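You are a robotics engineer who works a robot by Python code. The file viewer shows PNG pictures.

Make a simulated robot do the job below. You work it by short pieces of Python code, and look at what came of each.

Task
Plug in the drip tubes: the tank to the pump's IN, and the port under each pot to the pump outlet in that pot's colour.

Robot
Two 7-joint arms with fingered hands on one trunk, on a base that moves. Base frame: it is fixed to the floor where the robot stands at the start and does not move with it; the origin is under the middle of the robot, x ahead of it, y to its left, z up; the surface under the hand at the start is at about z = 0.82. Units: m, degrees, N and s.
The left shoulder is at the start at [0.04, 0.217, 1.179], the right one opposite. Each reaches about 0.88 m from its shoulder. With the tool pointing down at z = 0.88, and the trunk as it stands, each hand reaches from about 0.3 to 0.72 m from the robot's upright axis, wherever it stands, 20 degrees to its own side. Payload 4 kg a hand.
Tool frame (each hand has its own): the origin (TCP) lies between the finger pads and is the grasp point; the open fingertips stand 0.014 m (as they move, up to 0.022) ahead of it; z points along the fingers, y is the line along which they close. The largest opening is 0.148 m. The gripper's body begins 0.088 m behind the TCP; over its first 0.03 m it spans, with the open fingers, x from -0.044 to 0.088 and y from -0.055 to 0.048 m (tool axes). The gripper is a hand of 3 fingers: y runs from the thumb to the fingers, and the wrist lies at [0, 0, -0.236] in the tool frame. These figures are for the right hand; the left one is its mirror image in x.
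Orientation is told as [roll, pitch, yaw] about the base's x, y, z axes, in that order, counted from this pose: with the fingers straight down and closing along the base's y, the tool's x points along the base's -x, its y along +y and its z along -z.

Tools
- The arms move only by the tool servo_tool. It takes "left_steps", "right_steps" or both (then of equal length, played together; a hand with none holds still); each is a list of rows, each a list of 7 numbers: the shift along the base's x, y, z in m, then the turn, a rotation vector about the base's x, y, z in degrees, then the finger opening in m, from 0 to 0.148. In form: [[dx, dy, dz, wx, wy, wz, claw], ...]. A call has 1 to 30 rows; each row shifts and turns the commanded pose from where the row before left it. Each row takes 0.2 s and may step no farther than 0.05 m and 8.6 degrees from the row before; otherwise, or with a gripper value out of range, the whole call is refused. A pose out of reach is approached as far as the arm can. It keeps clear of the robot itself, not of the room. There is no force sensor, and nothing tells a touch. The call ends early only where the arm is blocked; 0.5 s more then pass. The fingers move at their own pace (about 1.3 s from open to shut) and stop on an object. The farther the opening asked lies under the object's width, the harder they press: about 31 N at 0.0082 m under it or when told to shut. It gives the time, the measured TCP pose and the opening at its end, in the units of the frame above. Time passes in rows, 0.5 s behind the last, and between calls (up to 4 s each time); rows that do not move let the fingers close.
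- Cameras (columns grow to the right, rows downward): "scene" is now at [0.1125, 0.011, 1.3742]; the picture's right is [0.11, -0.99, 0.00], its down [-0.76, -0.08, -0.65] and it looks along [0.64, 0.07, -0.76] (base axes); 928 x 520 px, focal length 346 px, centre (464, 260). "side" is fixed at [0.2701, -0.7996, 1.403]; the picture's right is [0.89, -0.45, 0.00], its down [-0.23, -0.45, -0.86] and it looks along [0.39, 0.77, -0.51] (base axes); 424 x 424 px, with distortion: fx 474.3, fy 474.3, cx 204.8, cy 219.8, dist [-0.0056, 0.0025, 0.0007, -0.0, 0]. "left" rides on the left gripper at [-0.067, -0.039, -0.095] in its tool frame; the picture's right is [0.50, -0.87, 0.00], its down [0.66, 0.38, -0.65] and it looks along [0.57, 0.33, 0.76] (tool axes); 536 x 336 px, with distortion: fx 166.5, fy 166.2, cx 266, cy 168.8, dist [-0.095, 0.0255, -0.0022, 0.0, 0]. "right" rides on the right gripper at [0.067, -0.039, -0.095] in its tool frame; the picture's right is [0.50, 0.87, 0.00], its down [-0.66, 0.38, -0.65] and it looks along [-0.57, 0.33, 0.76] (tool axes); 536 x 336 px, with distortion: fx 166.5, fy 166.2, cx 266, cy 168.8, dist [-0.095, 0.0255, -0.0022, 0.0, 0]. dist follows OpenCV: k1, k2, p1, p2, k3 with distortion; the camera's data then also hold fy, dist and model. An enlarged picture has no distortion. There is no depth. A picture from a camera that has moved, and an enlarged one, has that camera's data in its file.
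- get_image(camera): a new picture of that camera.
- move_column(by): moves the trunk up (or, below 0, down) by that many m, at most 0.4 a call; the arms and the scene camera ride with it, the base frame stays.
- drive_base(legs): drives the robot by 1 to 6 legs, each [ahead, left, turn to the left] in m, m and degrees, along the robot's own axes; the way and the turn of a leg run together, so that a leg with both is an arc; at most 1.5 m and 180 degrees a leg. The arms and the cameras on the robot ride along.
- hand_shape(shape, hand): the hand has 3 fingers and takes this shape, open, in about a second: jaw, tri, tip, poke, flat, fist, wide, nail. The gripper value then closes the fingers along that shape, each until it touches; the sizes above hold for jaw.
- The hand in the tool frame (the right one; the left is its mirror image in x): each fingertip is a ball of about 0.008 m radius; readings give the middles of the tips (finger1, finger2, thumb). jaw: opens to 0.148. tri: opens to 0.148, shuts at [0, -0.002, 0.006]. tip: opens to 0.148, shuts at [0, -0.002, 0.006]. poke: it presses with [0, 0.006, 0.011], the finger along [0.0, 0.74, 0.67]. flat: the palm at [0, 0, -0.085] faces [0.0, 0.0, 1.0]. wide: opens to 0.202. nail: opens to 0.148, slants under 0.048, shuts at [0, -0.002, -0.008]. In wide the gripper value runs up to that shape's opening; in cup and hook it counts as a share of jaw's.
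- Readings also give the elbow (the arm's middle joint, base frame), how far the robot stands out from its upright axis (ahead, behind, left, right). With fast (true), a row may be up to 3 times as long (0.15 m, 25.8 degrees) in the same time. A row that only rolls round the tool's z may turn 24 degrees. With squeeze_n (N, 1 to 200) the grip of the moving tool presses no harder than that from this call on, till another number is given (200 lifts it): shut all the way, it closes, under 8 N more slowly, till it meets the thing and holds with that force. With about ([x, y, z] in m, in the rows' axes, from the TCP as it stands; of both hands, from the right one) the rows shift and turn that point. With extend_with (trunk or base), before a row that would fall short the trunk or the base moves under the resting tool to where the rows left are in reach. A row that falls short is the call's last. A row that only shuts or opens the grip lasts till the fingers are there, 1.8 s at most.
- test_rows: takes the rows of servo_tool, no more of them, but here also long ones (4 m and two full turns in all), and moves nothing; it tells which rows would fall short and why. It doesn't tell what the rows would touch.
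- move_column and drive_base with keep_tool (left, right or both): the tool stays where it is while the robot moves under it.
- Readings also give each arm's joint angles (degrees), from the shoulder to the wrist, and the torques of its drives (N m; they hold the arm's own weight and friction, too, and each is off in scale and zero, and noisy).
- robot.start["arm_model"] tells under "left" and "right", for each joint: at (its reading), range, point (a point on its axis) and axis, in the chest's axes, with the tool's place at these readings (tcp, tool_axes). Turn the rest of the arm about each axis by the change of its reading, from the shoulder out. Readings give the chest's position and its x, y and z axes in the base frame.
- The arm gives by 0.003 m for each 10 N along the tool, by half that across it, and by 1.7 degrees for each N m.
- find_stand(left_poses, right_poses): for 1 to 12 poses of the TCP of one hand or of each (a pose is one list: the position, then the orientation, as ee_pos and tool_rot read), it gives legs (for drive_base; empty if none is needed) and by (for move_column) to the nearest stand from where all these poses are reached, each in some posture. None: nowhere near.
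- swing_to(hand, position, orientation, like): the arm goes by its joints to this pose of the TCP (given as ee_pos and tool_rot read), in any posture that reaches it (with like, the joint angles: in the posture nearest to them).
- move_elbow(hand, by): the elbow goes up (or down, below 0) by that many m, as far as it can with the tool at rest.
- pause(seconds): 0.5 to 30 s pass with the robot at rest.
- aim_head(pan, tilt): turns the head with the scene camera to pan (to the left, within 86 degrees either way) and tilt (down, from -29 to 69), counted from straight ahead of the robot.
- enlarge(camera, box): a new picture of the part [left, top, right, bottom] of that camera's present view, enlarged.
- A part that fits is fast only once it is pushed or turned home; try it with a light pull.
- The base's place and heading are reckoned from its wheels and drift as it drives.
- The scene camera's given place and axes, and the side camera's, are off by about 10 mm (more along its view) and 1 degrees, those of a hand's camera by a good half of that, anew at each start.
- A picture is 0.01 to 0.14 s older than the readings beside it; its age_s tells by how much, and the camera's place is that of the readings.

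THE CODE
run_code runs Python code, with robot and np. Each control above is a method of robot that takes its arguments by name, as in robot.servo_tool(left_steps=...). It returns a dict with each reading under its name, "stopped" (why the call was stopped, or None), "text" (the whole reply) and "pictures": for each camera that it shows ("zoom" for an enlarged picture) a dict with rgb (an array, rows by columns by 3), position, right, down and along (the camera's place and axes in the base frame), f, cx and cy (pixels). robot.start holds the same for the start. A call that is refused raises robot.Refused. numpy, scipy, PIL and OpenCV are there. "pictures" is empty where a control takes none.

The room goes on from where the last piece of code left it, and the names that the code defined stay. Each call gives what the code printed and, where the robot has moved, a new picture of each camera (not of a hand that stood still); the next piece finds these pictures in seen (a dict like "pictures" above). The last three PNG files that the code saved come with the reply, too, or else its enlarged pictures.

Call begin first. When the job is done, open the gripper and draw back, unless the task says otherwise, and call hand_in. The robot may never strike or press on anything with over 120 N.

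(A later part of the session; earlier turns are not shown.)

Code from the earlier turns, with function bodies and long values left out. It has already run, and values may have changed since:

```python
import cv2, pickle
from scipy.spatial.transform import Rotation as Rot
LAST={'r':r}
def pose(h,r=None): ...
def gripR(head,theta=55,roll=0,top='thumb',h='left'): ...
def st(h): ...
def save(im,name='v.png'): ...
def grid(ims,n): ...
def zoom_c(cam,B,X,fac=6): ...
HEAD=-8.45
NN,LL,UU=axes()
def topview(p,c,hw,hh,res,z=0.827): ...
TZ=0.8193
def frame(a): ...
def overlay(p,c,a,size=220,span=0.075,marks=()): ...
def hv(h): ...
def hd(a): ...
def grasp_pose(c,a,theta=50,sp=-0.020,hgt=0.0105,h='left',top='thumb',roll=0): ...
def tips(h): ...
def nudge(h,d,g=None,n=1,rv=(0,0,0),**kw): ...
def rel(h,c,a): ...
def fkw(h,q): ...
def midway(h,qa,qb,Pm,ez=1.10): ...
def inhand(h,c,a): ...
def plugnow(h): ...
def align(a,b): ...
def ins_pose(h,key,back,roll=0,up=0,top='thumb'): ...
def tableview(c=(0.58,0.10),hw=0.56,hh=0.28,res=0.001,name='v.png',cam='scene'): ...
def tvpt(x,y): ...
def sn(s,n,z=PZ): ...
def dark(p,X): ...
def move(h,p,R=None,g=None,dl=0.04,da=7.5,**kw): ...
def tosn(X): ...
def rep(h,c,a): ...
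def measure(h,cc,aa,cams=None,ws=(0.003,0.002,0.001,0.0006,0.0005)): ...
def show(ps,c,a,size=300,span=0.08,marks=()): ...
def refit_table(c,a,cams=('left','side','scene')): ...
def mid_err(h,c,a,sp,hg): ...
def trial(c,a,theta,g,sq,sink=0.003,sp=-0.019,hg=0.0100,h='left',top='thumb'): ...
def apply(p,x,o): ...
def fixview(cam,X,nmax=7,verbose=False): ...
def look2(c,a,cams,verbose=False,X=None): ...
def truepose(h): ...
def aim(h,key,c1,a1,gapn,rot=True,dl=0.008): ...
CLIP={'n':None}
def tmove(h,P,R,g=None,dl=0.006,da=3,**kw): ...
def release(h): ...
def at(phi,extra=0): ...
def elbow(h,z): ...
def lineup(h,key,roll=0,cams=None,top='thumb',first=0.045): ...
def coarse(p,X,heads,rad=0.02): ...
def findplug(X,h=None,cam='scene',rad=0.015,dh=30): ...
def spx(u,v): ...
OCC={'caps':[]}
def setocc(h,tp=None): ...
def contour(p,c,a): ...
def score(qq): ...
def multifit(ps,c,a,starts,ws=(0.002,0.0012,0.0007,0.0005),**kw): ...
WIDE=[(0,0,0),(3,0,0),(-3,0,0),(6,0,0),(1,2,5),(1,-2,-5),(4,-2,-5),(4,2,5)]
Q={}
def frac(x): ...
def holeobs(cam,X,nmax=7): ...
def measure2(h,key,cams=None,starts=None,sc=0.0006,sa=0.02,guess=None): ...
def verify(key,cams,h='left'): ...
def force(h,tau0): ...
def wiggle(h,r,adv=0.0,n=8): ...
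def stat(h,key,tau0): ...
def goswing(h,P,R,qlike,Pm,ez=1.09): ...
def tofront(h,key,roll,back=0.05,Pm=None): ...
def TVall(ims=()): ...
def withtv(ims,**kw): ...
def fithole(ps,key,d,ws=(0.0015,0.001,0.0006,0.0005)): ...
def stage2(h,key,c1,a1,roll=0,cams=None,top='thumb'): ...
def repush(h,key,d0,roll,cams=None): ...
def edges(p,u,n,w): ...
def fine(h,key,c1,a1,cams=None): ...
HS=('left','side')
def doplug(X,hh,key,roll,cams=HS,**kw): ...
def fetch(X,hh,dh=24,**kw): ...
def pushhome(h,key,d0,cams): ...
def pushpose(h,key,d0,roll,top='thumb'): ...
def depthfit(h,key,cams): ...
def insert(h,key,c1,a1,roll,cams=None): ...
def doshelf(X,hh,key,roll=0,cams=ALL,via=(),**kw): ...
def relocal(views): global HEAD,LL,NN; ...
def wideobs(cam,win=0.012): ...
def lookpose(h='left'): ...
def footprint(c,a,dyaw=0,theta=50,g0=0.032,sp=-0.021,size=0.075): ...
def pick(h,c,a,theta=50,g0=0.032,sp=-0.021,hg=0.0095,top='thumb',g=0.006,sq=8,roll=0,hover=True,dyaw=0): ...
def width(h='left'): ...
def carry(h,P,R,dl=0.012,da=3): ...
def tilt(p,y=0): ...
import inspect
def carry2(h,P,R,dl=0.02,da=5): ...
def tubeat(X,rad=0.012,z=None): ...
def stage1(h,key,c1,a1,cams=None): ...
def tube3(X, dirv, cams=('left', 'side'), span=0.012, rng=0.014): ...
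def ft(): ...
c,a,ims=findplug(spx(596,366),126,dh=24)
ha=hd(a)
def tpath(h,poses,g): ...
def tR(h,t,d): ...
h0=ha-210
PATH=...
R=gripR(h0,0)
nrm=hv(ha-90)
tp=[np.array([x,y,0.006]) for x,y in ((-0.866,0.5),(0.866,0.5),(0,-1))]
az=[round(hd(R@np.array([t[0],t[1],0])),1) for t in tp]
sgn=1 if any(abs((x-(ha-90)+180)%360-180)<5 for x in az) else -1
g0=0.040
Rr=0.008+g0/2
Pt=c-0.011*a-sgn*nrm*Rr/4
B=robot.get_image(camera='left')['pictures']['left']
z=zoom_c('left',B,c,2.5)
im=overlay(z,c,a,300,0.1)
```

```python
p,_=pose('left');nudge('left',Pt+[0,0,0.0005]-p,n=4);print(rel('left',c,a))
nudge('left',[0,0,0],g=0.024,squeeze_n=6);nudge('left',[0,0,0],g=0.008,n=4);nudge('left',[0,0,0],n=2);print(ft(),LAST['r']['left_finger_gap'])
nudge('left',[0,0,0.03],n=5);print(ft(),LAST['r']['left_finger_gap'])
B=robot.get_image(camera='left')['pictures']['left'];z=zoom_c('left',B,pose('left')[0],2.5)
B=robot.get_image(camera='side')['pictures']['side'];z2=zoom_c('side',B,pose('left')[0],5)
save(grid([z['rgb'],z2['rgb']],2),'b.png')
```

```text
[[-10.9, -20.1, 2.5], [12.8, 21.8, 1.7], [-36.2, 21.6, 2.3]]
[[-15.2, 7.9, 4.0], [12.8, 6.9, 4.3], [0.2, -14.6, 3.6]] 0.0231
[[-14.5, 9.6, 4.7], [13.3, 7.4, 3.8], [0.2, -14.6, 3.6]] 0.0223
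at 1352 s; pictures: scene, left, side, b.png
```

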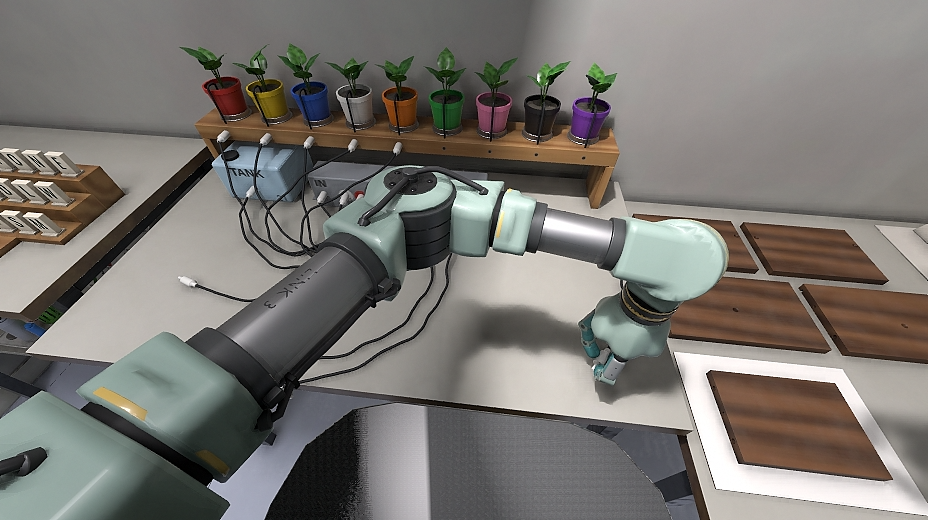

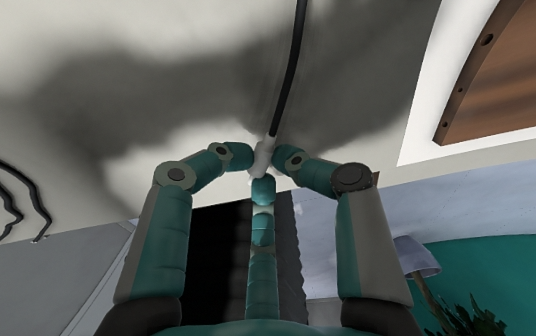

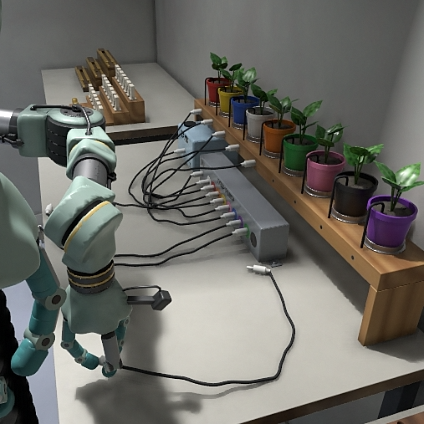

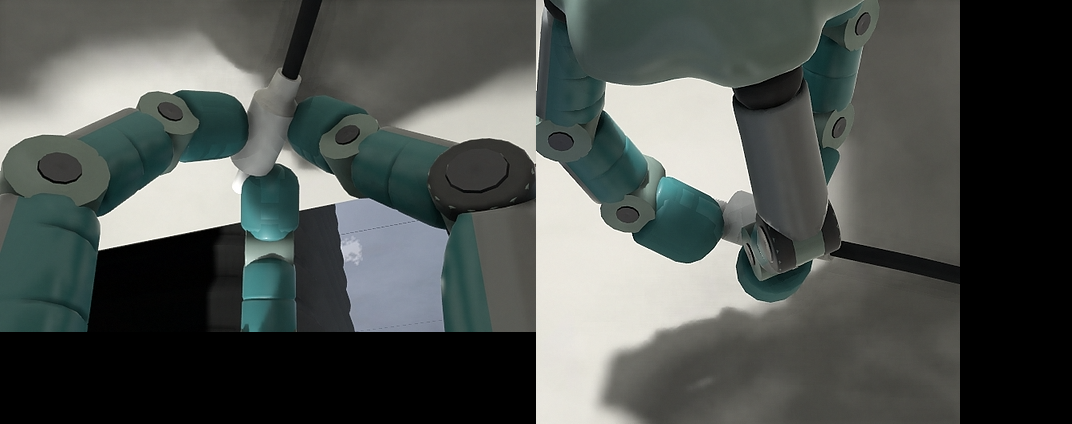

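```python
for P_,R_ in PATH[:2]:
    move('left',P_,R_,dl=0.015,da=5);print(ft(),LAST['r']['left_finger_gap'])
st('left')
p=robot.enlarge(camera='side',box=[30,130,320,420])['pictures']['zoom']
save(p['rgb'],'b.png')
```

```text
[[-14.5, 9.6, 4.7], [13.3, 7.4, 3.8], [0.2, -14.6, 3.6]] 0.023
[[-14.5, 9.6, 4.7], [13.3, 7.4, 3.8], [0.2, -14.6, 3.6]] 0.0226
left [0.3616, -0.0837, 1.109] [-4.2, 14.5, 93.8] gap 0.0226 q [125.5, 26.2, -89.5, 125.8, 141.1, -86.4, -42.4] elb [0.3916, 0.2521, 1.3437] chest [0.0305, -0.0531, 1.1453]
at 1358 s; pictures: scene, left, side, b.png
```

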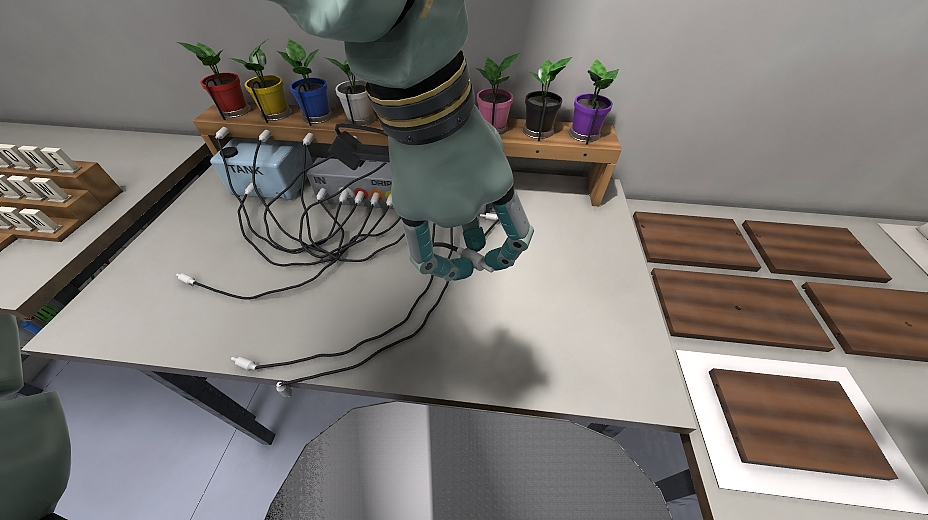

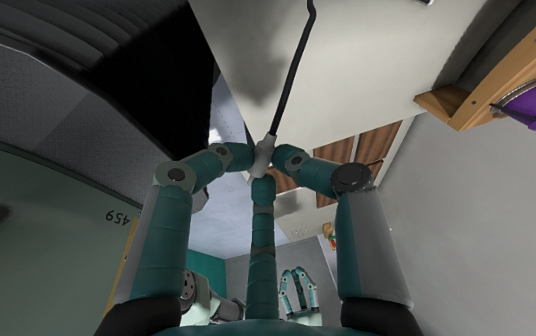

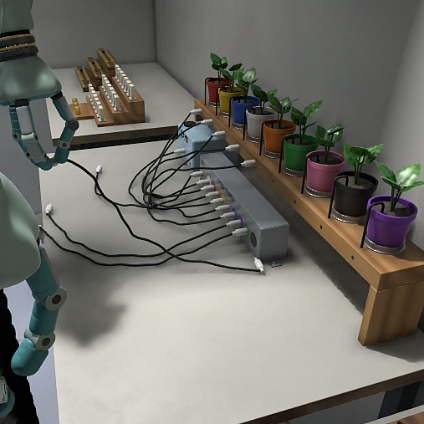

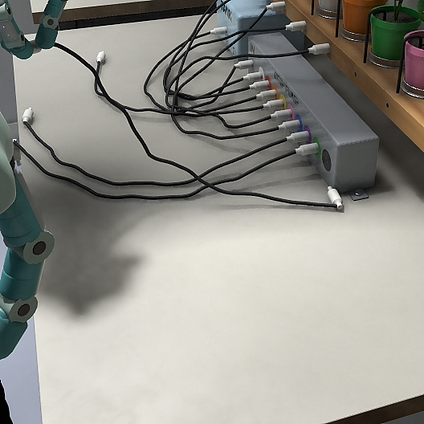

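```python
move('left',sn(-0.09,0.36,1.175),tR(h0+100,25,-70),dl=0.008,da=3);print(ft(),LAST['r']['left_finger_gap'])
st('left')
p=robot.enlarge(camera='side',box=[130,180,320,370])['pictures']['zoom']
save(p['rgb'],'b.png')
```

```text
[[-14.5, 9.6, 4.7], [13.3, 7.4, 3.8], [0.2, -14.6, 3.6]] 0.0222
left [0.3424, -0.1408, 1.176] [-2.6, 24.5, 103.7] gap 0.0222 q [132.1, 21.9, -85.3, 120.7, 140.4, -79.9, -31.9] elb [0.3691, 0.2267, 1.3842] chest [0.0301, -0.0532, 1.1453]
at 1361 s; pictures: scene, left, side, b.png
```

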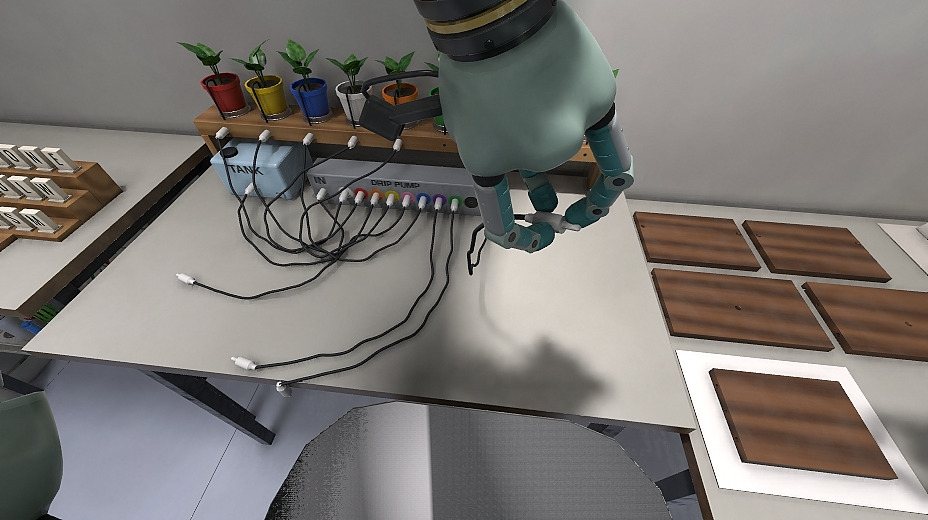

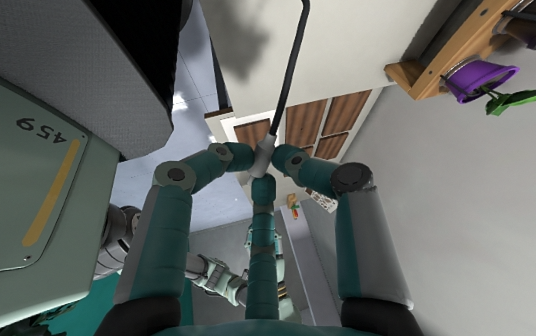

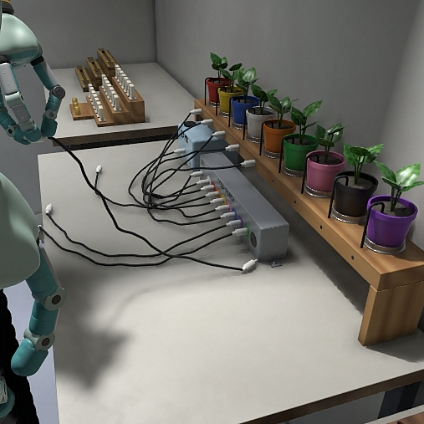

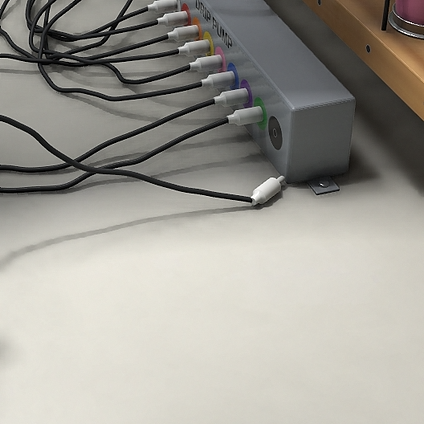

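```python
move('left',sn(-0.17,0.36,1.195),tR(h0+108,28,-70),dl=0.008,da=3)
p1=robot.enlarge(camera='side',box=[130,180,320,370])['pictures']['zoom']
move('left',sn(-0.22,0.37,1.08),tR(h0+118,24,-70),dl=0.015,da=3)
move('left',sn(-0.27,0.385,0.92),tR(h0+122,17,-70),dl=0.015,da=3)
move('left',sn(-0.29,0.39,0.855),tR(h0+124,14,-70),dl=0.01,da=3);print(ft(),LAST['r']['left_finger_gap'])
p=robot.enlarge(camera='side',box=[30,170,284,424])['pictures']['zoom']
save(grid([p1['rgb'],p['rgb']],2),'b.png')
```

```text
[[-10.1, 6.7, 5.4], [10.5, 6.6, 5.5], [-0.5, -12.5, 5.8]] 0.008
at 1372 s; pictures: scene, left, side, b.png
```

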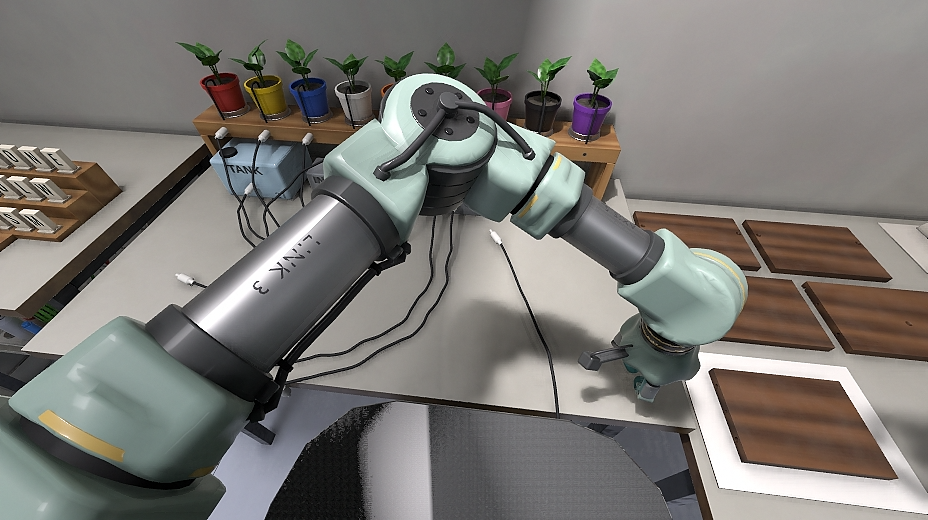

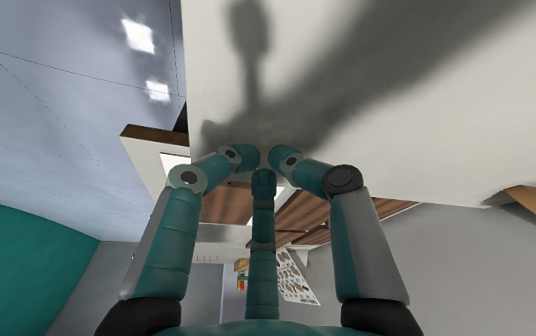

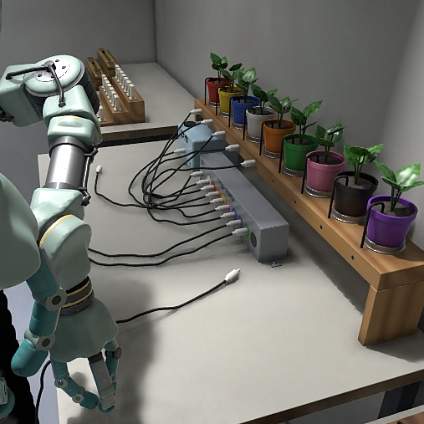

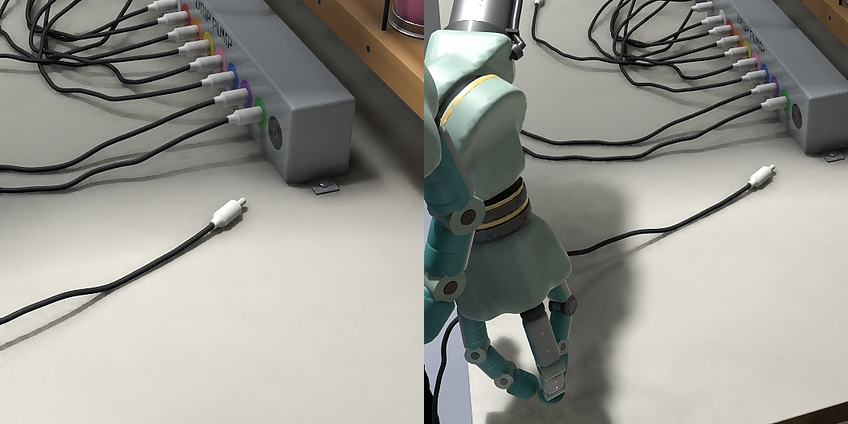

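```python
OCC['caps']=[]
c,a,ims=findplug(spx(496,237),12,dh=24)
move('left',sn(-0.20,0.45,0.97),tR(h0+90,15,-60),0.03)
move('left',sn(0.15,0.52,1.04),gripR(5,45),0.031);st('left')
c2,a2,ims2=findplug(c,12,dh=18);print('moved mm',np.linalg.norm(c2-c)*1e3)
save(grid(ims+ims2+[footprint(c2,a2,0,49,0.031)],3))
```

```text
found [-0.0489  0.6865  0.8268] head 24.1 ['101/189']
left [0.5357, 0.073, 1.0404] [-44.7, 0.1, 94.9] gap 0.0302 q [127.6, 36.6, -121.2, 138.9, 91.3, -96.8, -33.0] elb [0.3769, 0.3178, 1.3219] chest [0.0311, -0.0532, 1.1467]
found [-0.0489  0.6861  0.8268] head 25.0 ['109/186']
moved mm 0.432331910048997
at 1376 s; pictures: scene, left, side, v.png
```

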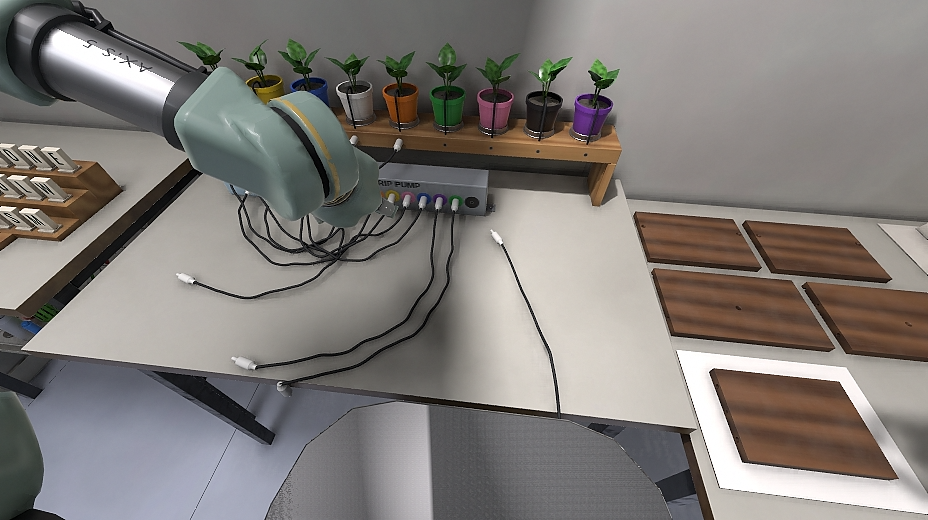

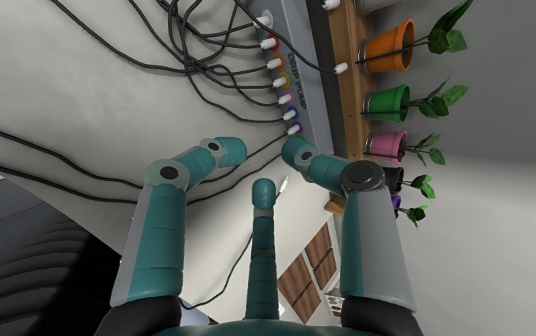

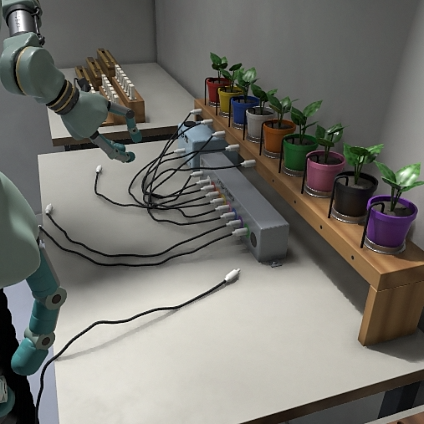

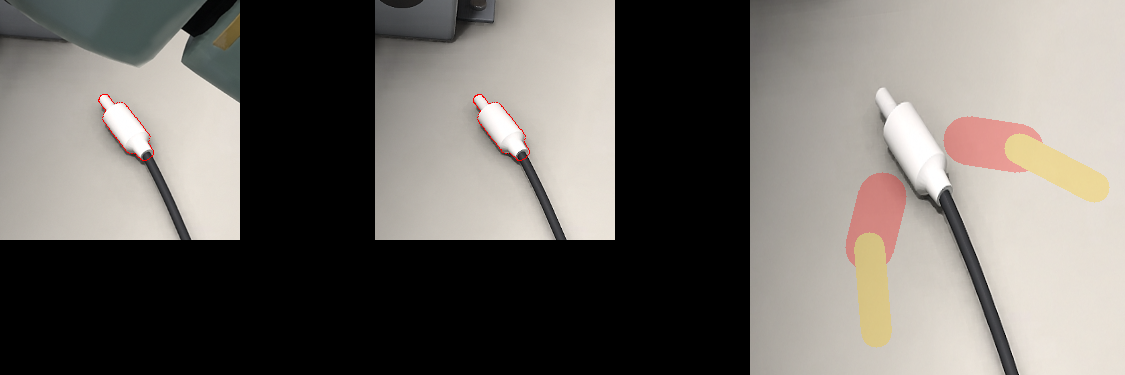

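```python
elbow('left',1.12)
P,R=grasp_pose(c2,a2);move('left',P+[0,0,0.10],R,0.031);st('left')
ims=pick('left',c2,a2,theta=49,g0=0.031)
Pi,Ri=ins_pose('left','Pblack',0.045,roll=18,up=0.003)
carry('left',Pi,Ri,dl=0.01,da=4);st('left');CLIP['n']=None
c1,a1,ps=measure2('left','Pblack',HS,starts=WIDE);print(rel('left',c1,a1));im2=show(ps,c1,a1,240,0.07);save(grid(ims+im2,4));LAST['ca']=(c1,a1)
fr=sorted(frac(x) for x in Q['qq'] if int(x.split('/')[1])>25)
if len(fr)<2 or fr[-2]<0.5 or abs(a1[2])>0.12: raise RuntimeError('first fit doubtful')
d,im3=insert('left','Pblack',c1,a1,18,HS)
lookpose();TVall(im3)
```

```text
left [0.6543, -0.157, 0.9398] [-50.2, -0.1, 115.3] gap 0.0302 q [82.9, -5.1, -91.0, 73.3, 84.8, -133.1, -24.4] elb [0.4438, 0.0444, 1.1086] chest [0.0312, -0.0545, 1.1521]
down [[-21.0, 19.8, 0.9], [-20.5, -20.5, 1.9], [2.0, -0.7, 28.8]] [-0.4  0.1 -0.1]
shut [[-16.5, 12.1, 4.0], [-16.0, -14.3, 4.9], [-7.5, -2.0, 16.8]] 0.015 [-1.1  0.4  0.5]
held ['80/125', '25/71'] [ 0.6 -6.1 21.9] [[-21.3, 11.8, 2.3], [-20.6, -12.9, 1.9], [-11.4, 0.4, 14.6]] 0.0146 width 24.7
widths [np.float64(24.7), np.float64(26.9)]
left [0.674, -0.0966, 0.872] [-51.2, -18.0, 81.5] gap 0.0136 q [80.1, 12.6, -102.2, 93.0, 59.3, -105.3, -64.6] elb [0.4548, 0.156, 1.0831] chest [0.0313, -0.054, 1.1521]
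tip n,l,u [-33.6  -1.2   4.4] yaw,pitch [-0.2  0.8] ['95/124', '98/141'] slip 1.5mm 1.0deg gap 0.0136 fix [-0.1  0.5  1.4] 4 own 0.13
[[-18.1, 11.9, 6.6], [-18.1, -13.4, -2.6], [-9.9, -4.3, 13.8]]
tip n,l,u [-3.8  0.6 -0.1] yaw,pitch [-0.4  0.7] ['104/125', '89/136'] slip 1.6mm 0.8deg gap 0.0145 fix [-1.  -0.5  0.5] 4 own 0.10
tip n,l,u [9.3 0.1 0.3] yaw,pitch [-0.6  2.3] ['55/73', '40/78'] slip 0.4mm 1.5deg gap 0.0135 fix [-0.4 -0.7  0.6] 3  0.07
want depth 9.5
tip n,l,u [9.5 0.  0.5] yaw,pitch [0.3 2.7] ['94/120', '59/99'] slip 0.9mm 2.7deg gap 0.025 fix [-0.   0.3  0.7] 3  0.06
shoulder -0.34 [0.7 3.4] ['39/50', '49/59'] [[-31.4, 8.6, 5.4], [-32.1, -10.8, 0.2], [-24.1, -6.1, 13.4]] 0.0081 F [17.5 -0.8 -2.6] [ 9.5  0.5 -0.8]
shoulder -0.02 [0.2 2.9] ['38/51', '48/60'] [[-31.5, 8.3, 5.3], [-30.9, -10.6, 0.6], [-24.1, -6.4, 13.2]] 0.0081 F [17.5 -0.8 -2.6] [14.3 -0.1 -3. ]
pull [-2.2  1.7 -0.7]
VERIFY Pblack shoulder n,l,u mm [ 0.34  0.05 -0.06] yaw,pitch [0.3 1.4] ['105/128', '99/133']
at 1422 s; pictures: scene, left, side, v.png
```

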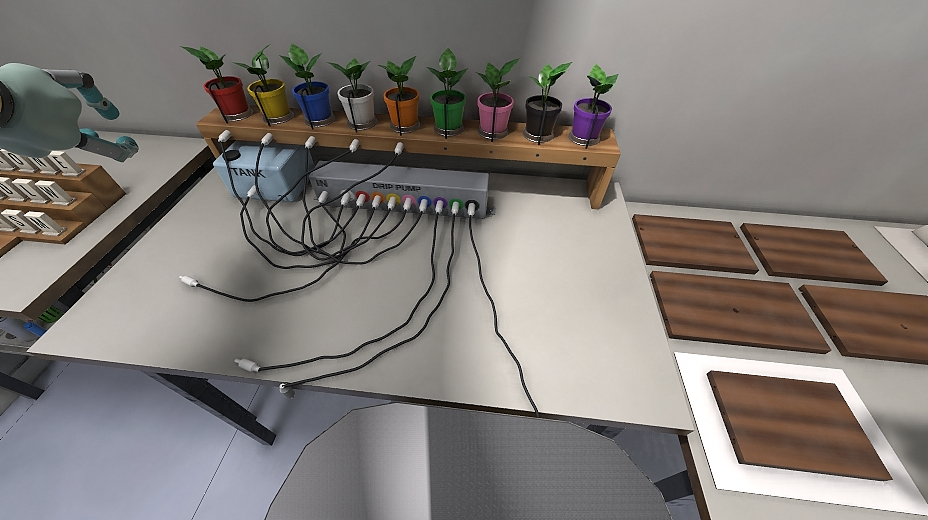

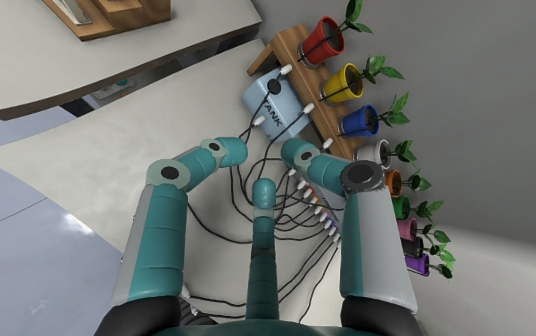

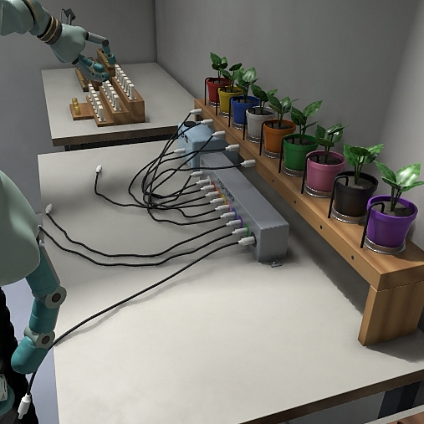

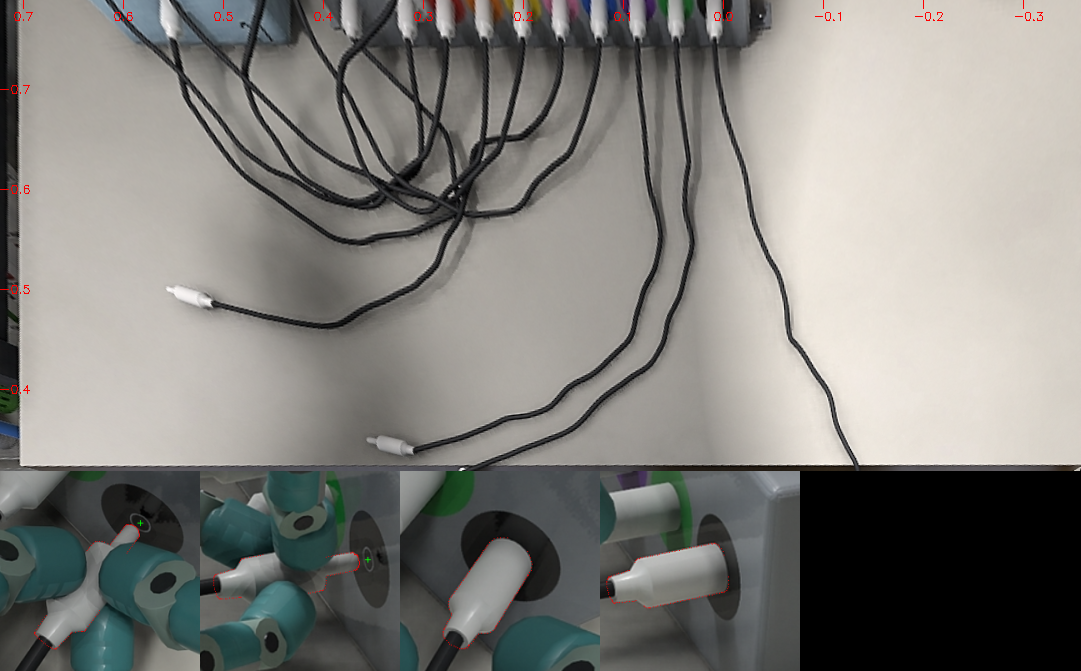

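```python
def tfind(X,z=0.008):
    ct,dt,im=tubeat(X,rad=0.014,z=TZ+z)
    if dt@NN<0: dt=-dt
    Y,ims=tube3(ct,dt,cams=('scene','side'),rng=0.014);print('dir',round(hd(dt),1))
    return Y,dt,[im]+ims
def thover(Y,dt,hpref,g0=0.024,via=None):
    nr=hd(dt)+90;k=np.round((hpref-nr)/60);h0=nr+60*k;R=gripR(h0,0);sgn=1 if k%2==0 else -1
    Pt=Y-sgn*hv(nr)*0.0035+0.007*UU
    if via is not None: move('left',via,gripR(h0/2,25),g0)
    move('left',Pt+[0,0,0.07],R,g0);move('left',Pt+[0,0,0.016],R,g0,dl=0.015);st('left')
    return h0,sgn*hv(nr)
def tpinch(Y,side,sq=6):
    Pt=Y-side*0.003+0.0065*UU;Pt[2]=max(Pt[2],TZ+0.0148)
    p,_=pose('left');nudge('left',Pt-p,n=3);print(np.round([tosn(t) for t in tips('left')],4))
    nudge('left',[0,0,0],g=0.0,squeeze_n=sq);nudge('left',[0,0,0],n=2);print(ft())
    B=robot.get_image(camera='left')['pictures']['left'];z=zoom_c('left',B,Y,3)
    return z['rgb']
Y,dt,ims=tfind(sn(-0.103,0.392,TZ),0.012)
h0,side=thover(Y,dt,-75,via=sn(0.1,0.52,1.0))
Y2,ims2=tube3(Y,dt,cams=('left','side'),rng=0.009)
save(grid([cv2.resize(i,None,fx=0.6,fy=0.6) for i in ims[1:]+ims2],4))
```

```text
tube [-0.1128  0.3984  0.837 ] height 17.7 cond 1.6
dir 16.2
left [0.3754, -0.1675, 0.8602] [0.0, 0.1, 15.9] gap 0.0245 q [87.0, 3.9, -96.9, 109.5, 116.1, -101.4, -108.4] elb [0.4592, 0.0991, 1.1273] chest [0.0305, -0.0549, 1.1495]
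tube [-0.1035  0.3941  0.8269] height 7.6 cond 4.2
at 1429 s; pictures: scene, left, side
```

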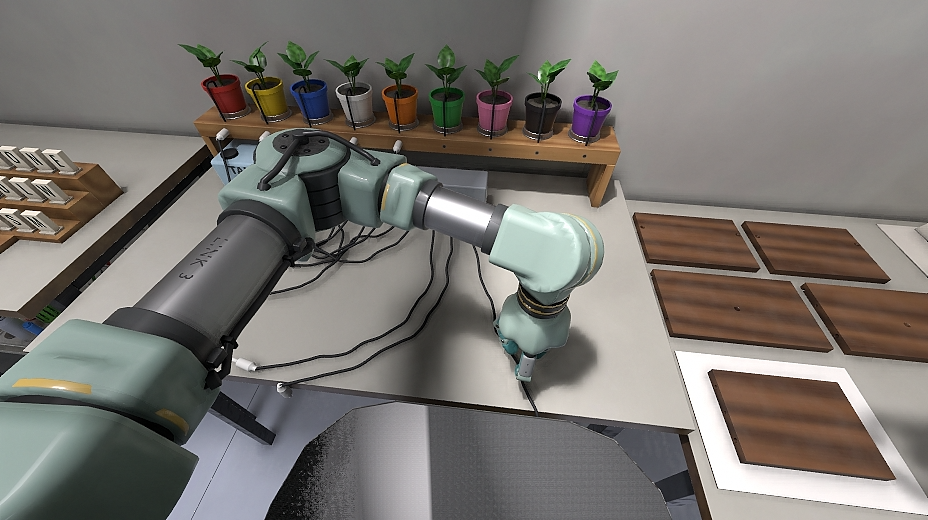

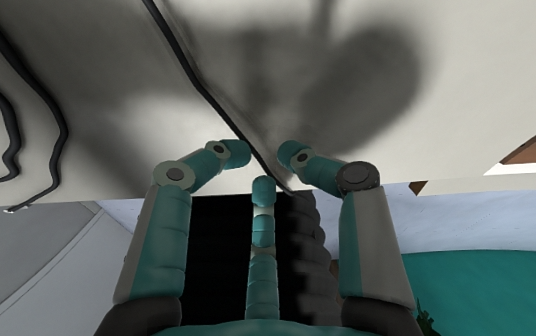

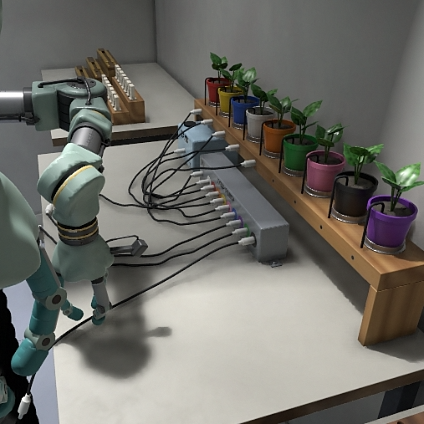

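```python
save(grid([cv2.resize(i,(400,int(400*i.shape[0]/i.shape[1]))) for i in ims+ims2],3))
```

```text
at 1429 s; pictures: v.png
```

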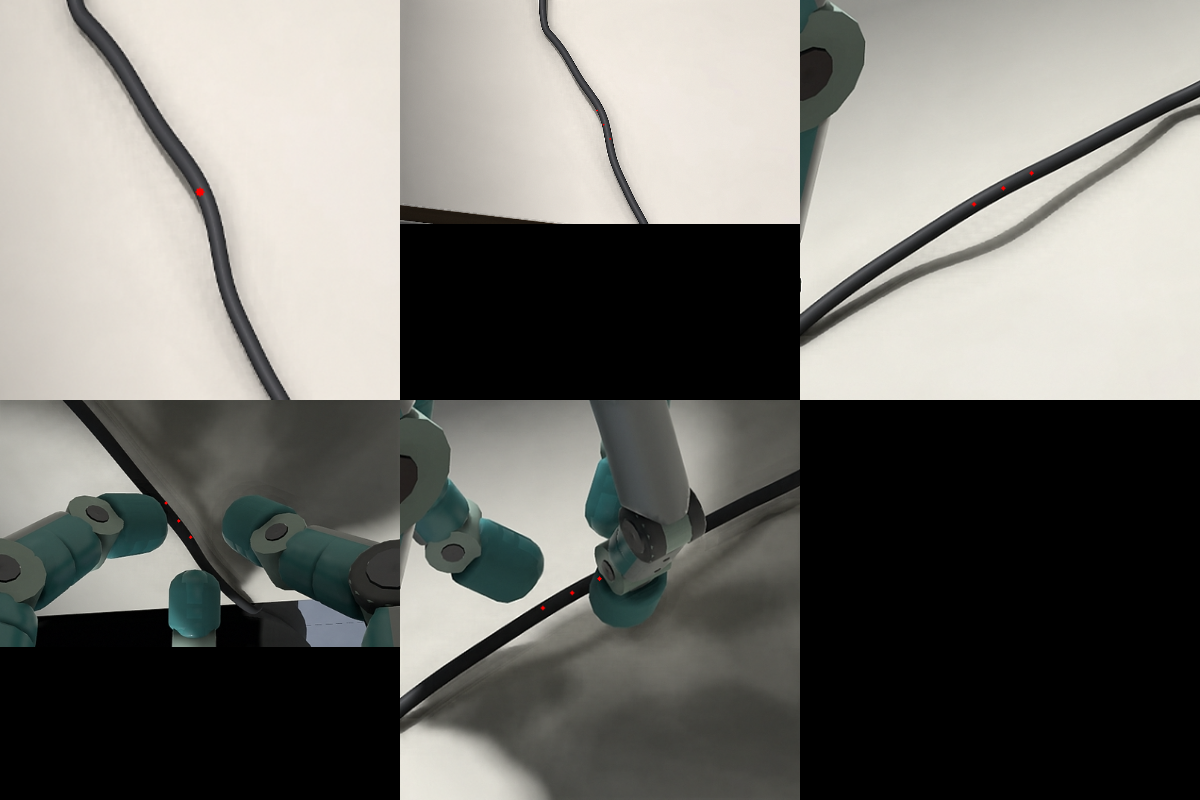

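```python
exec(inspect.getsource(tube3).replace("if cam!='left': z=corr(cam,z)","pass"))
move('left',sn(0.12,0.50,0.97),gripR(-40,15))
Y,dt,ims=tfind(sn(-0.103,0.392,TZ),0.012)
h0,side=thover(Y,dt,-75)
Y2,ims2=tube3(Y,dt,cams=('left','side'),rng=0.006)
im=tpinch(Y,side)
save(grid([cv2.resize(i,(400,int(400*i.shape[0]/i.shape[1]))) for i in ims[1:]+ims2+[im]],3))
```

```text
tube [-0.1031  0.3939  0.8351] height 15.8 cond 1.6
dir 16.1
left [0.3744, -0.157, 0.8581] [-0.2, -0.1, 16.0] gap 0.0245 q [87.0, 5.2, -97.2, 111.5, 115.5, -101.4, -107.5] elb [0.4597, 0.105, 1.1276] chest [0.0324, -0.0541, 1.1483]
tube [-0.105   0.3948  0.8369] height 17.6 cond 4.2
[[-0.0845  0.4028  0.8354]
 [-0.0973  0.3722  0.8368]
 [-0.1177  0.4004  0.8359]]
[[-8.1, 5.5, 8.2], [7.9, 4.5, 7.7], [0.2, -9.8, 7.1]]
at 1438 s; pictures: scene, left, side, v.png
```

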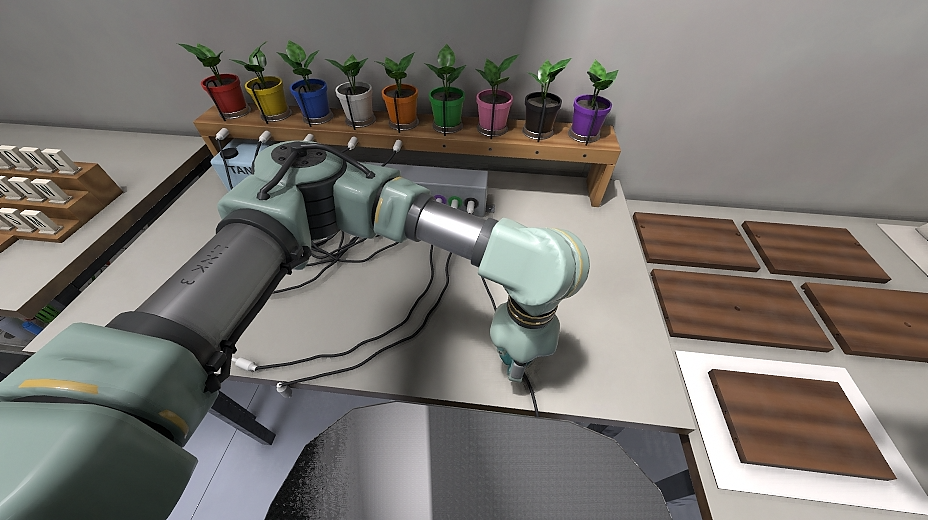

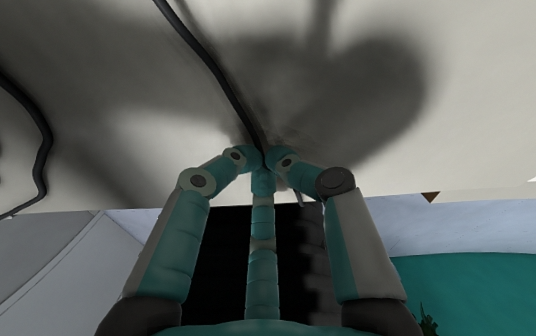

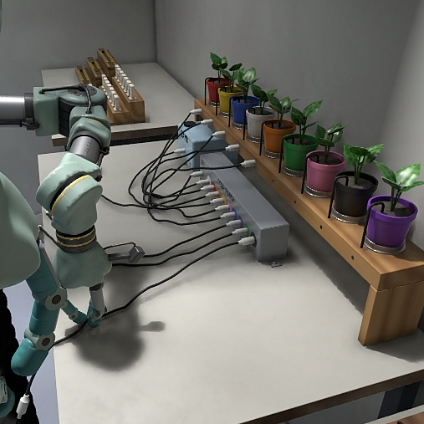

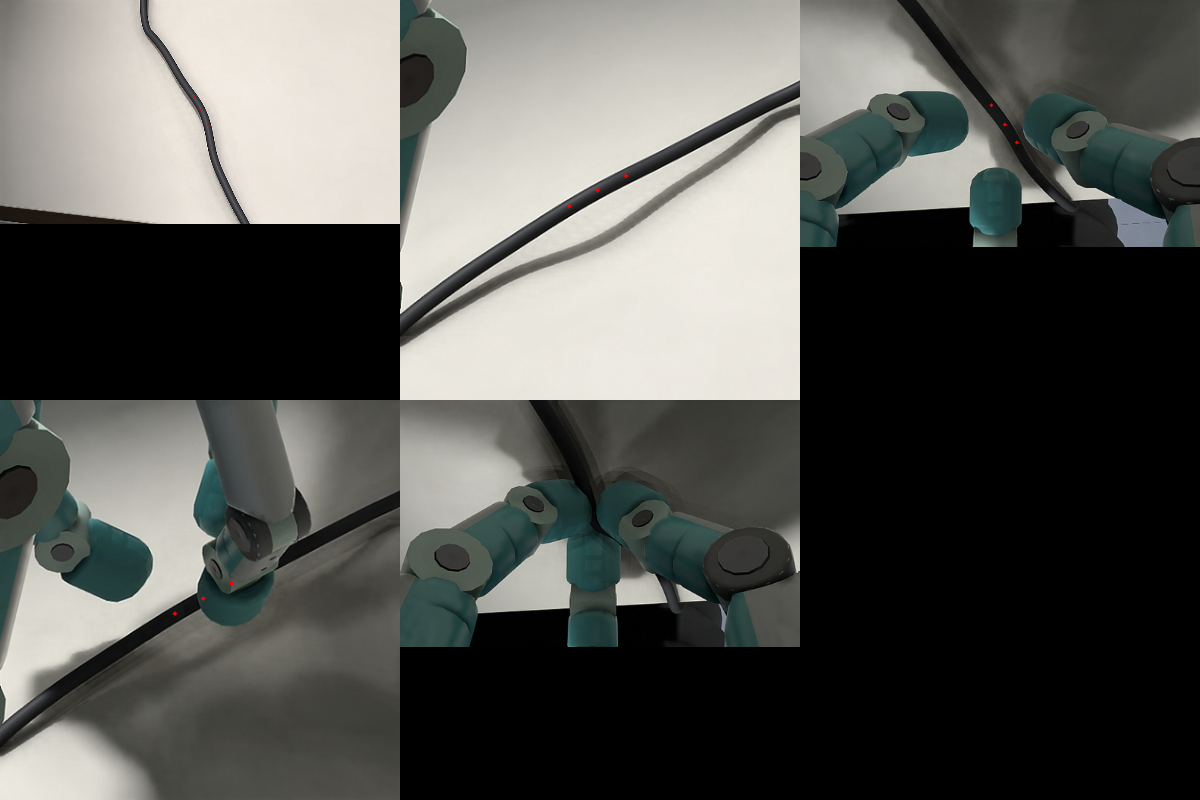

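```python
move('left',sn(-0.125,0.44,0.95),gripR(h0,0),dl=0.012)
move('left',sn(-0.15,0.50,1.0),tR(h0+15,8,-45),dl=0.012,da=4)
move('left',sn(-0.20,0.495,1.0),tR(h0+50,12,-45),dl=0.012,da=4);print(ft());st('left')
p=robot.enlarge(camera='side',box=[30,200,254,424])['pictures']['zoom']
save(p['rgb'],'b.png')
```

```text
[[-8.1, 5.5, 8.2], [7.9, 4.5, 7.7], [-0.6, -9.9, 7.0]]
left [0.4627, -0.2711, 1.0011] [-11.7, 4.3, 66.0] gap 0.0 q [106.4, -5.0, -94.9, 86.4, 123.9, -92.7, -76.1] elb [0.4334, 0.0458, 1.2512] chest [0.0305, -0.0537, 1.1492]
at 1445 s; pictures: scene, left, side, b.png
```

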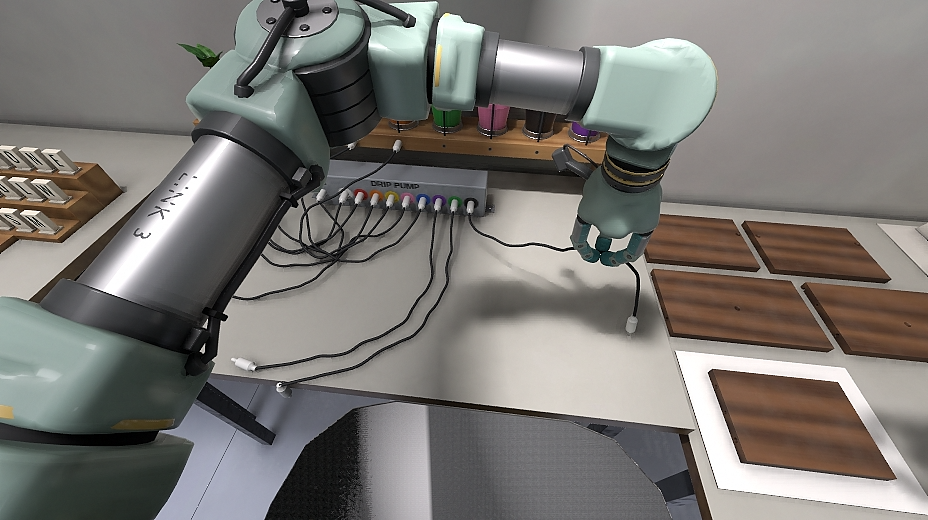

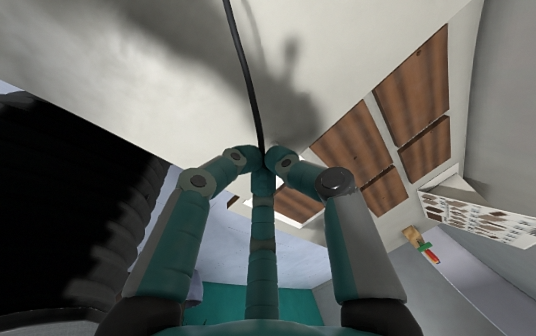

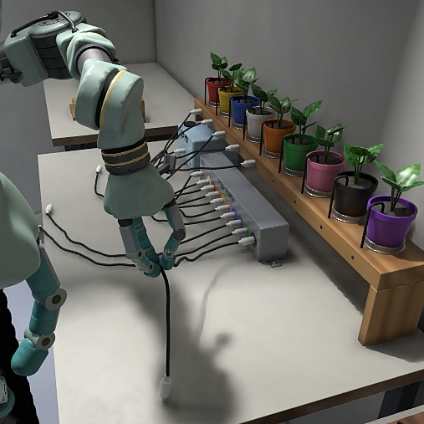

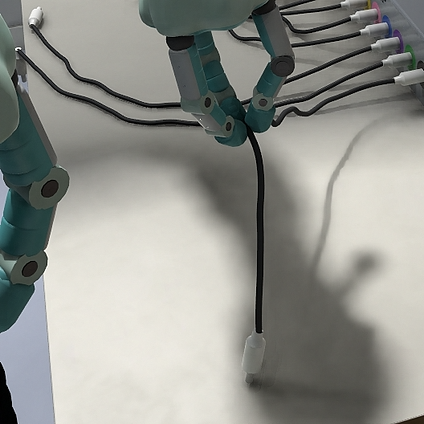

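```python
move('left',sn(-0.135,0.475,0.93),tR(h0+50,6,-45),dl=0.01,da=3)
move('left',sn(-0.095,0.455,0.87),gripR(h0+48,0),dl=0.01,da=3)
move('left',sn(-0.085,0.45,0.838),gripR(h0+45,0),dl=0.008,da=3)
nudge('left',[0,0,0],g=0.024,squeeze_n=8);nudge('left',[0,0,0.08],n=3)
move('left',sn(0.15,0.55,1.02),gripR(HEAD,40),0.03);elbow('left',1.15)
lookpose();TVall([])
```

```text
at 1463 s; pictures: scene, left, side, v.png
```

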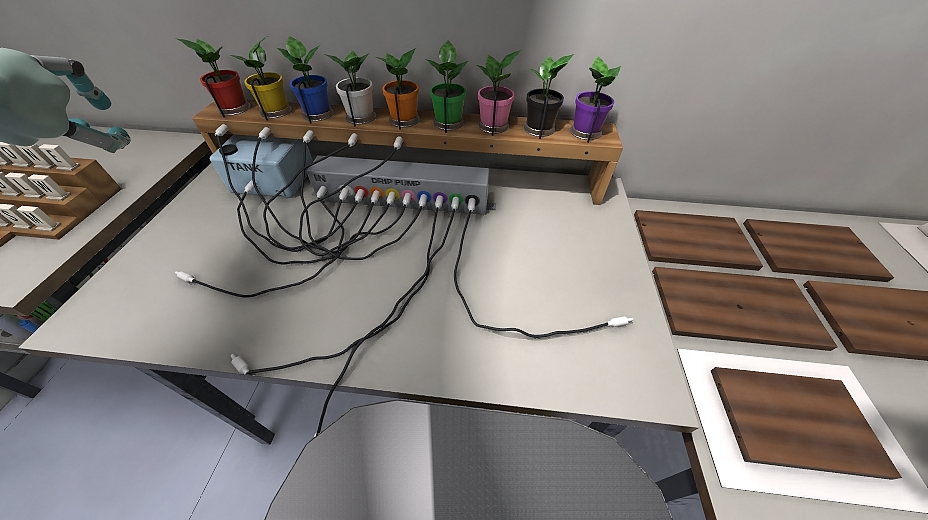

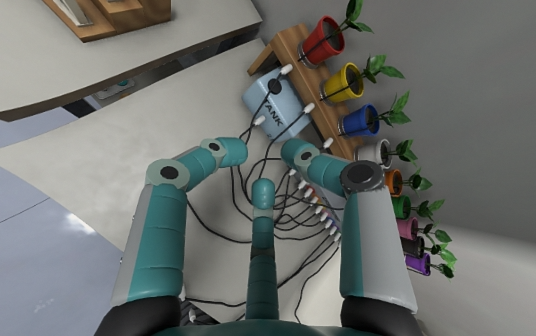

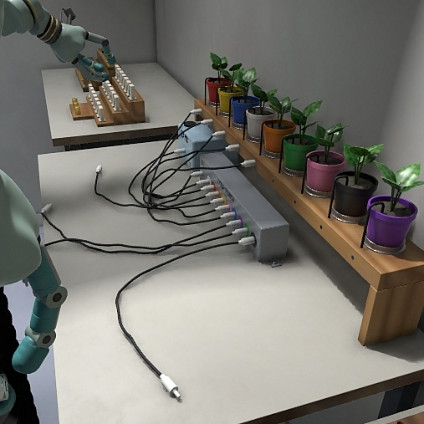

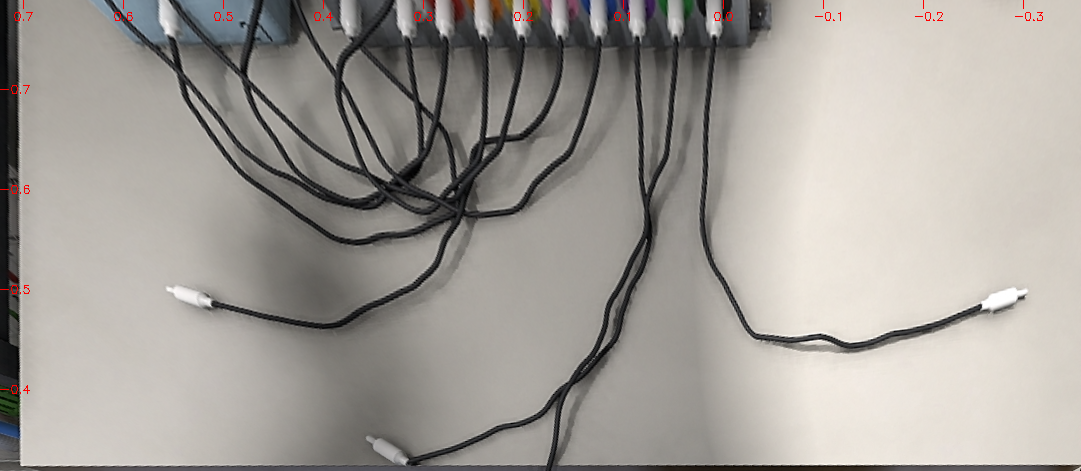

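```python
OCC['caps']=[];ims=[]
for k in ('Ppink','Pblue','Ppurple','Pgreen','Pblack'):
    d,im=verify(k,('side',));ims+=im
save(grid(ims,5))
```

```text
VERIFY Ppink shoulder n,l,u mm [0.55 0.02 0.05] yaw,pitch [0.2 0.2] ['113/135']
VERIFY Pblue shoulder n,l,u mm [ 0.24 -0.04 -0.08] yaw,pitch [0.4 0.7] ['111/136']
VERIFY Ppurple shoulder n,l,u mm [ 0.28 -0.02 -0.05] yaw,pitch [0.5 0.6] ['114/132']
VERIFY Pgreen shoulder n,l,u mm [0.58 0.03 0.05] yaw,pitch [0.5 0.4] ['110/134']
VERIFY Pblack shoulder n,l,u mm [0.36 0.02 0.03] yaw,pitch [0.7 0.6] ['102/129']
at 1463 s; pictures: v.png
```

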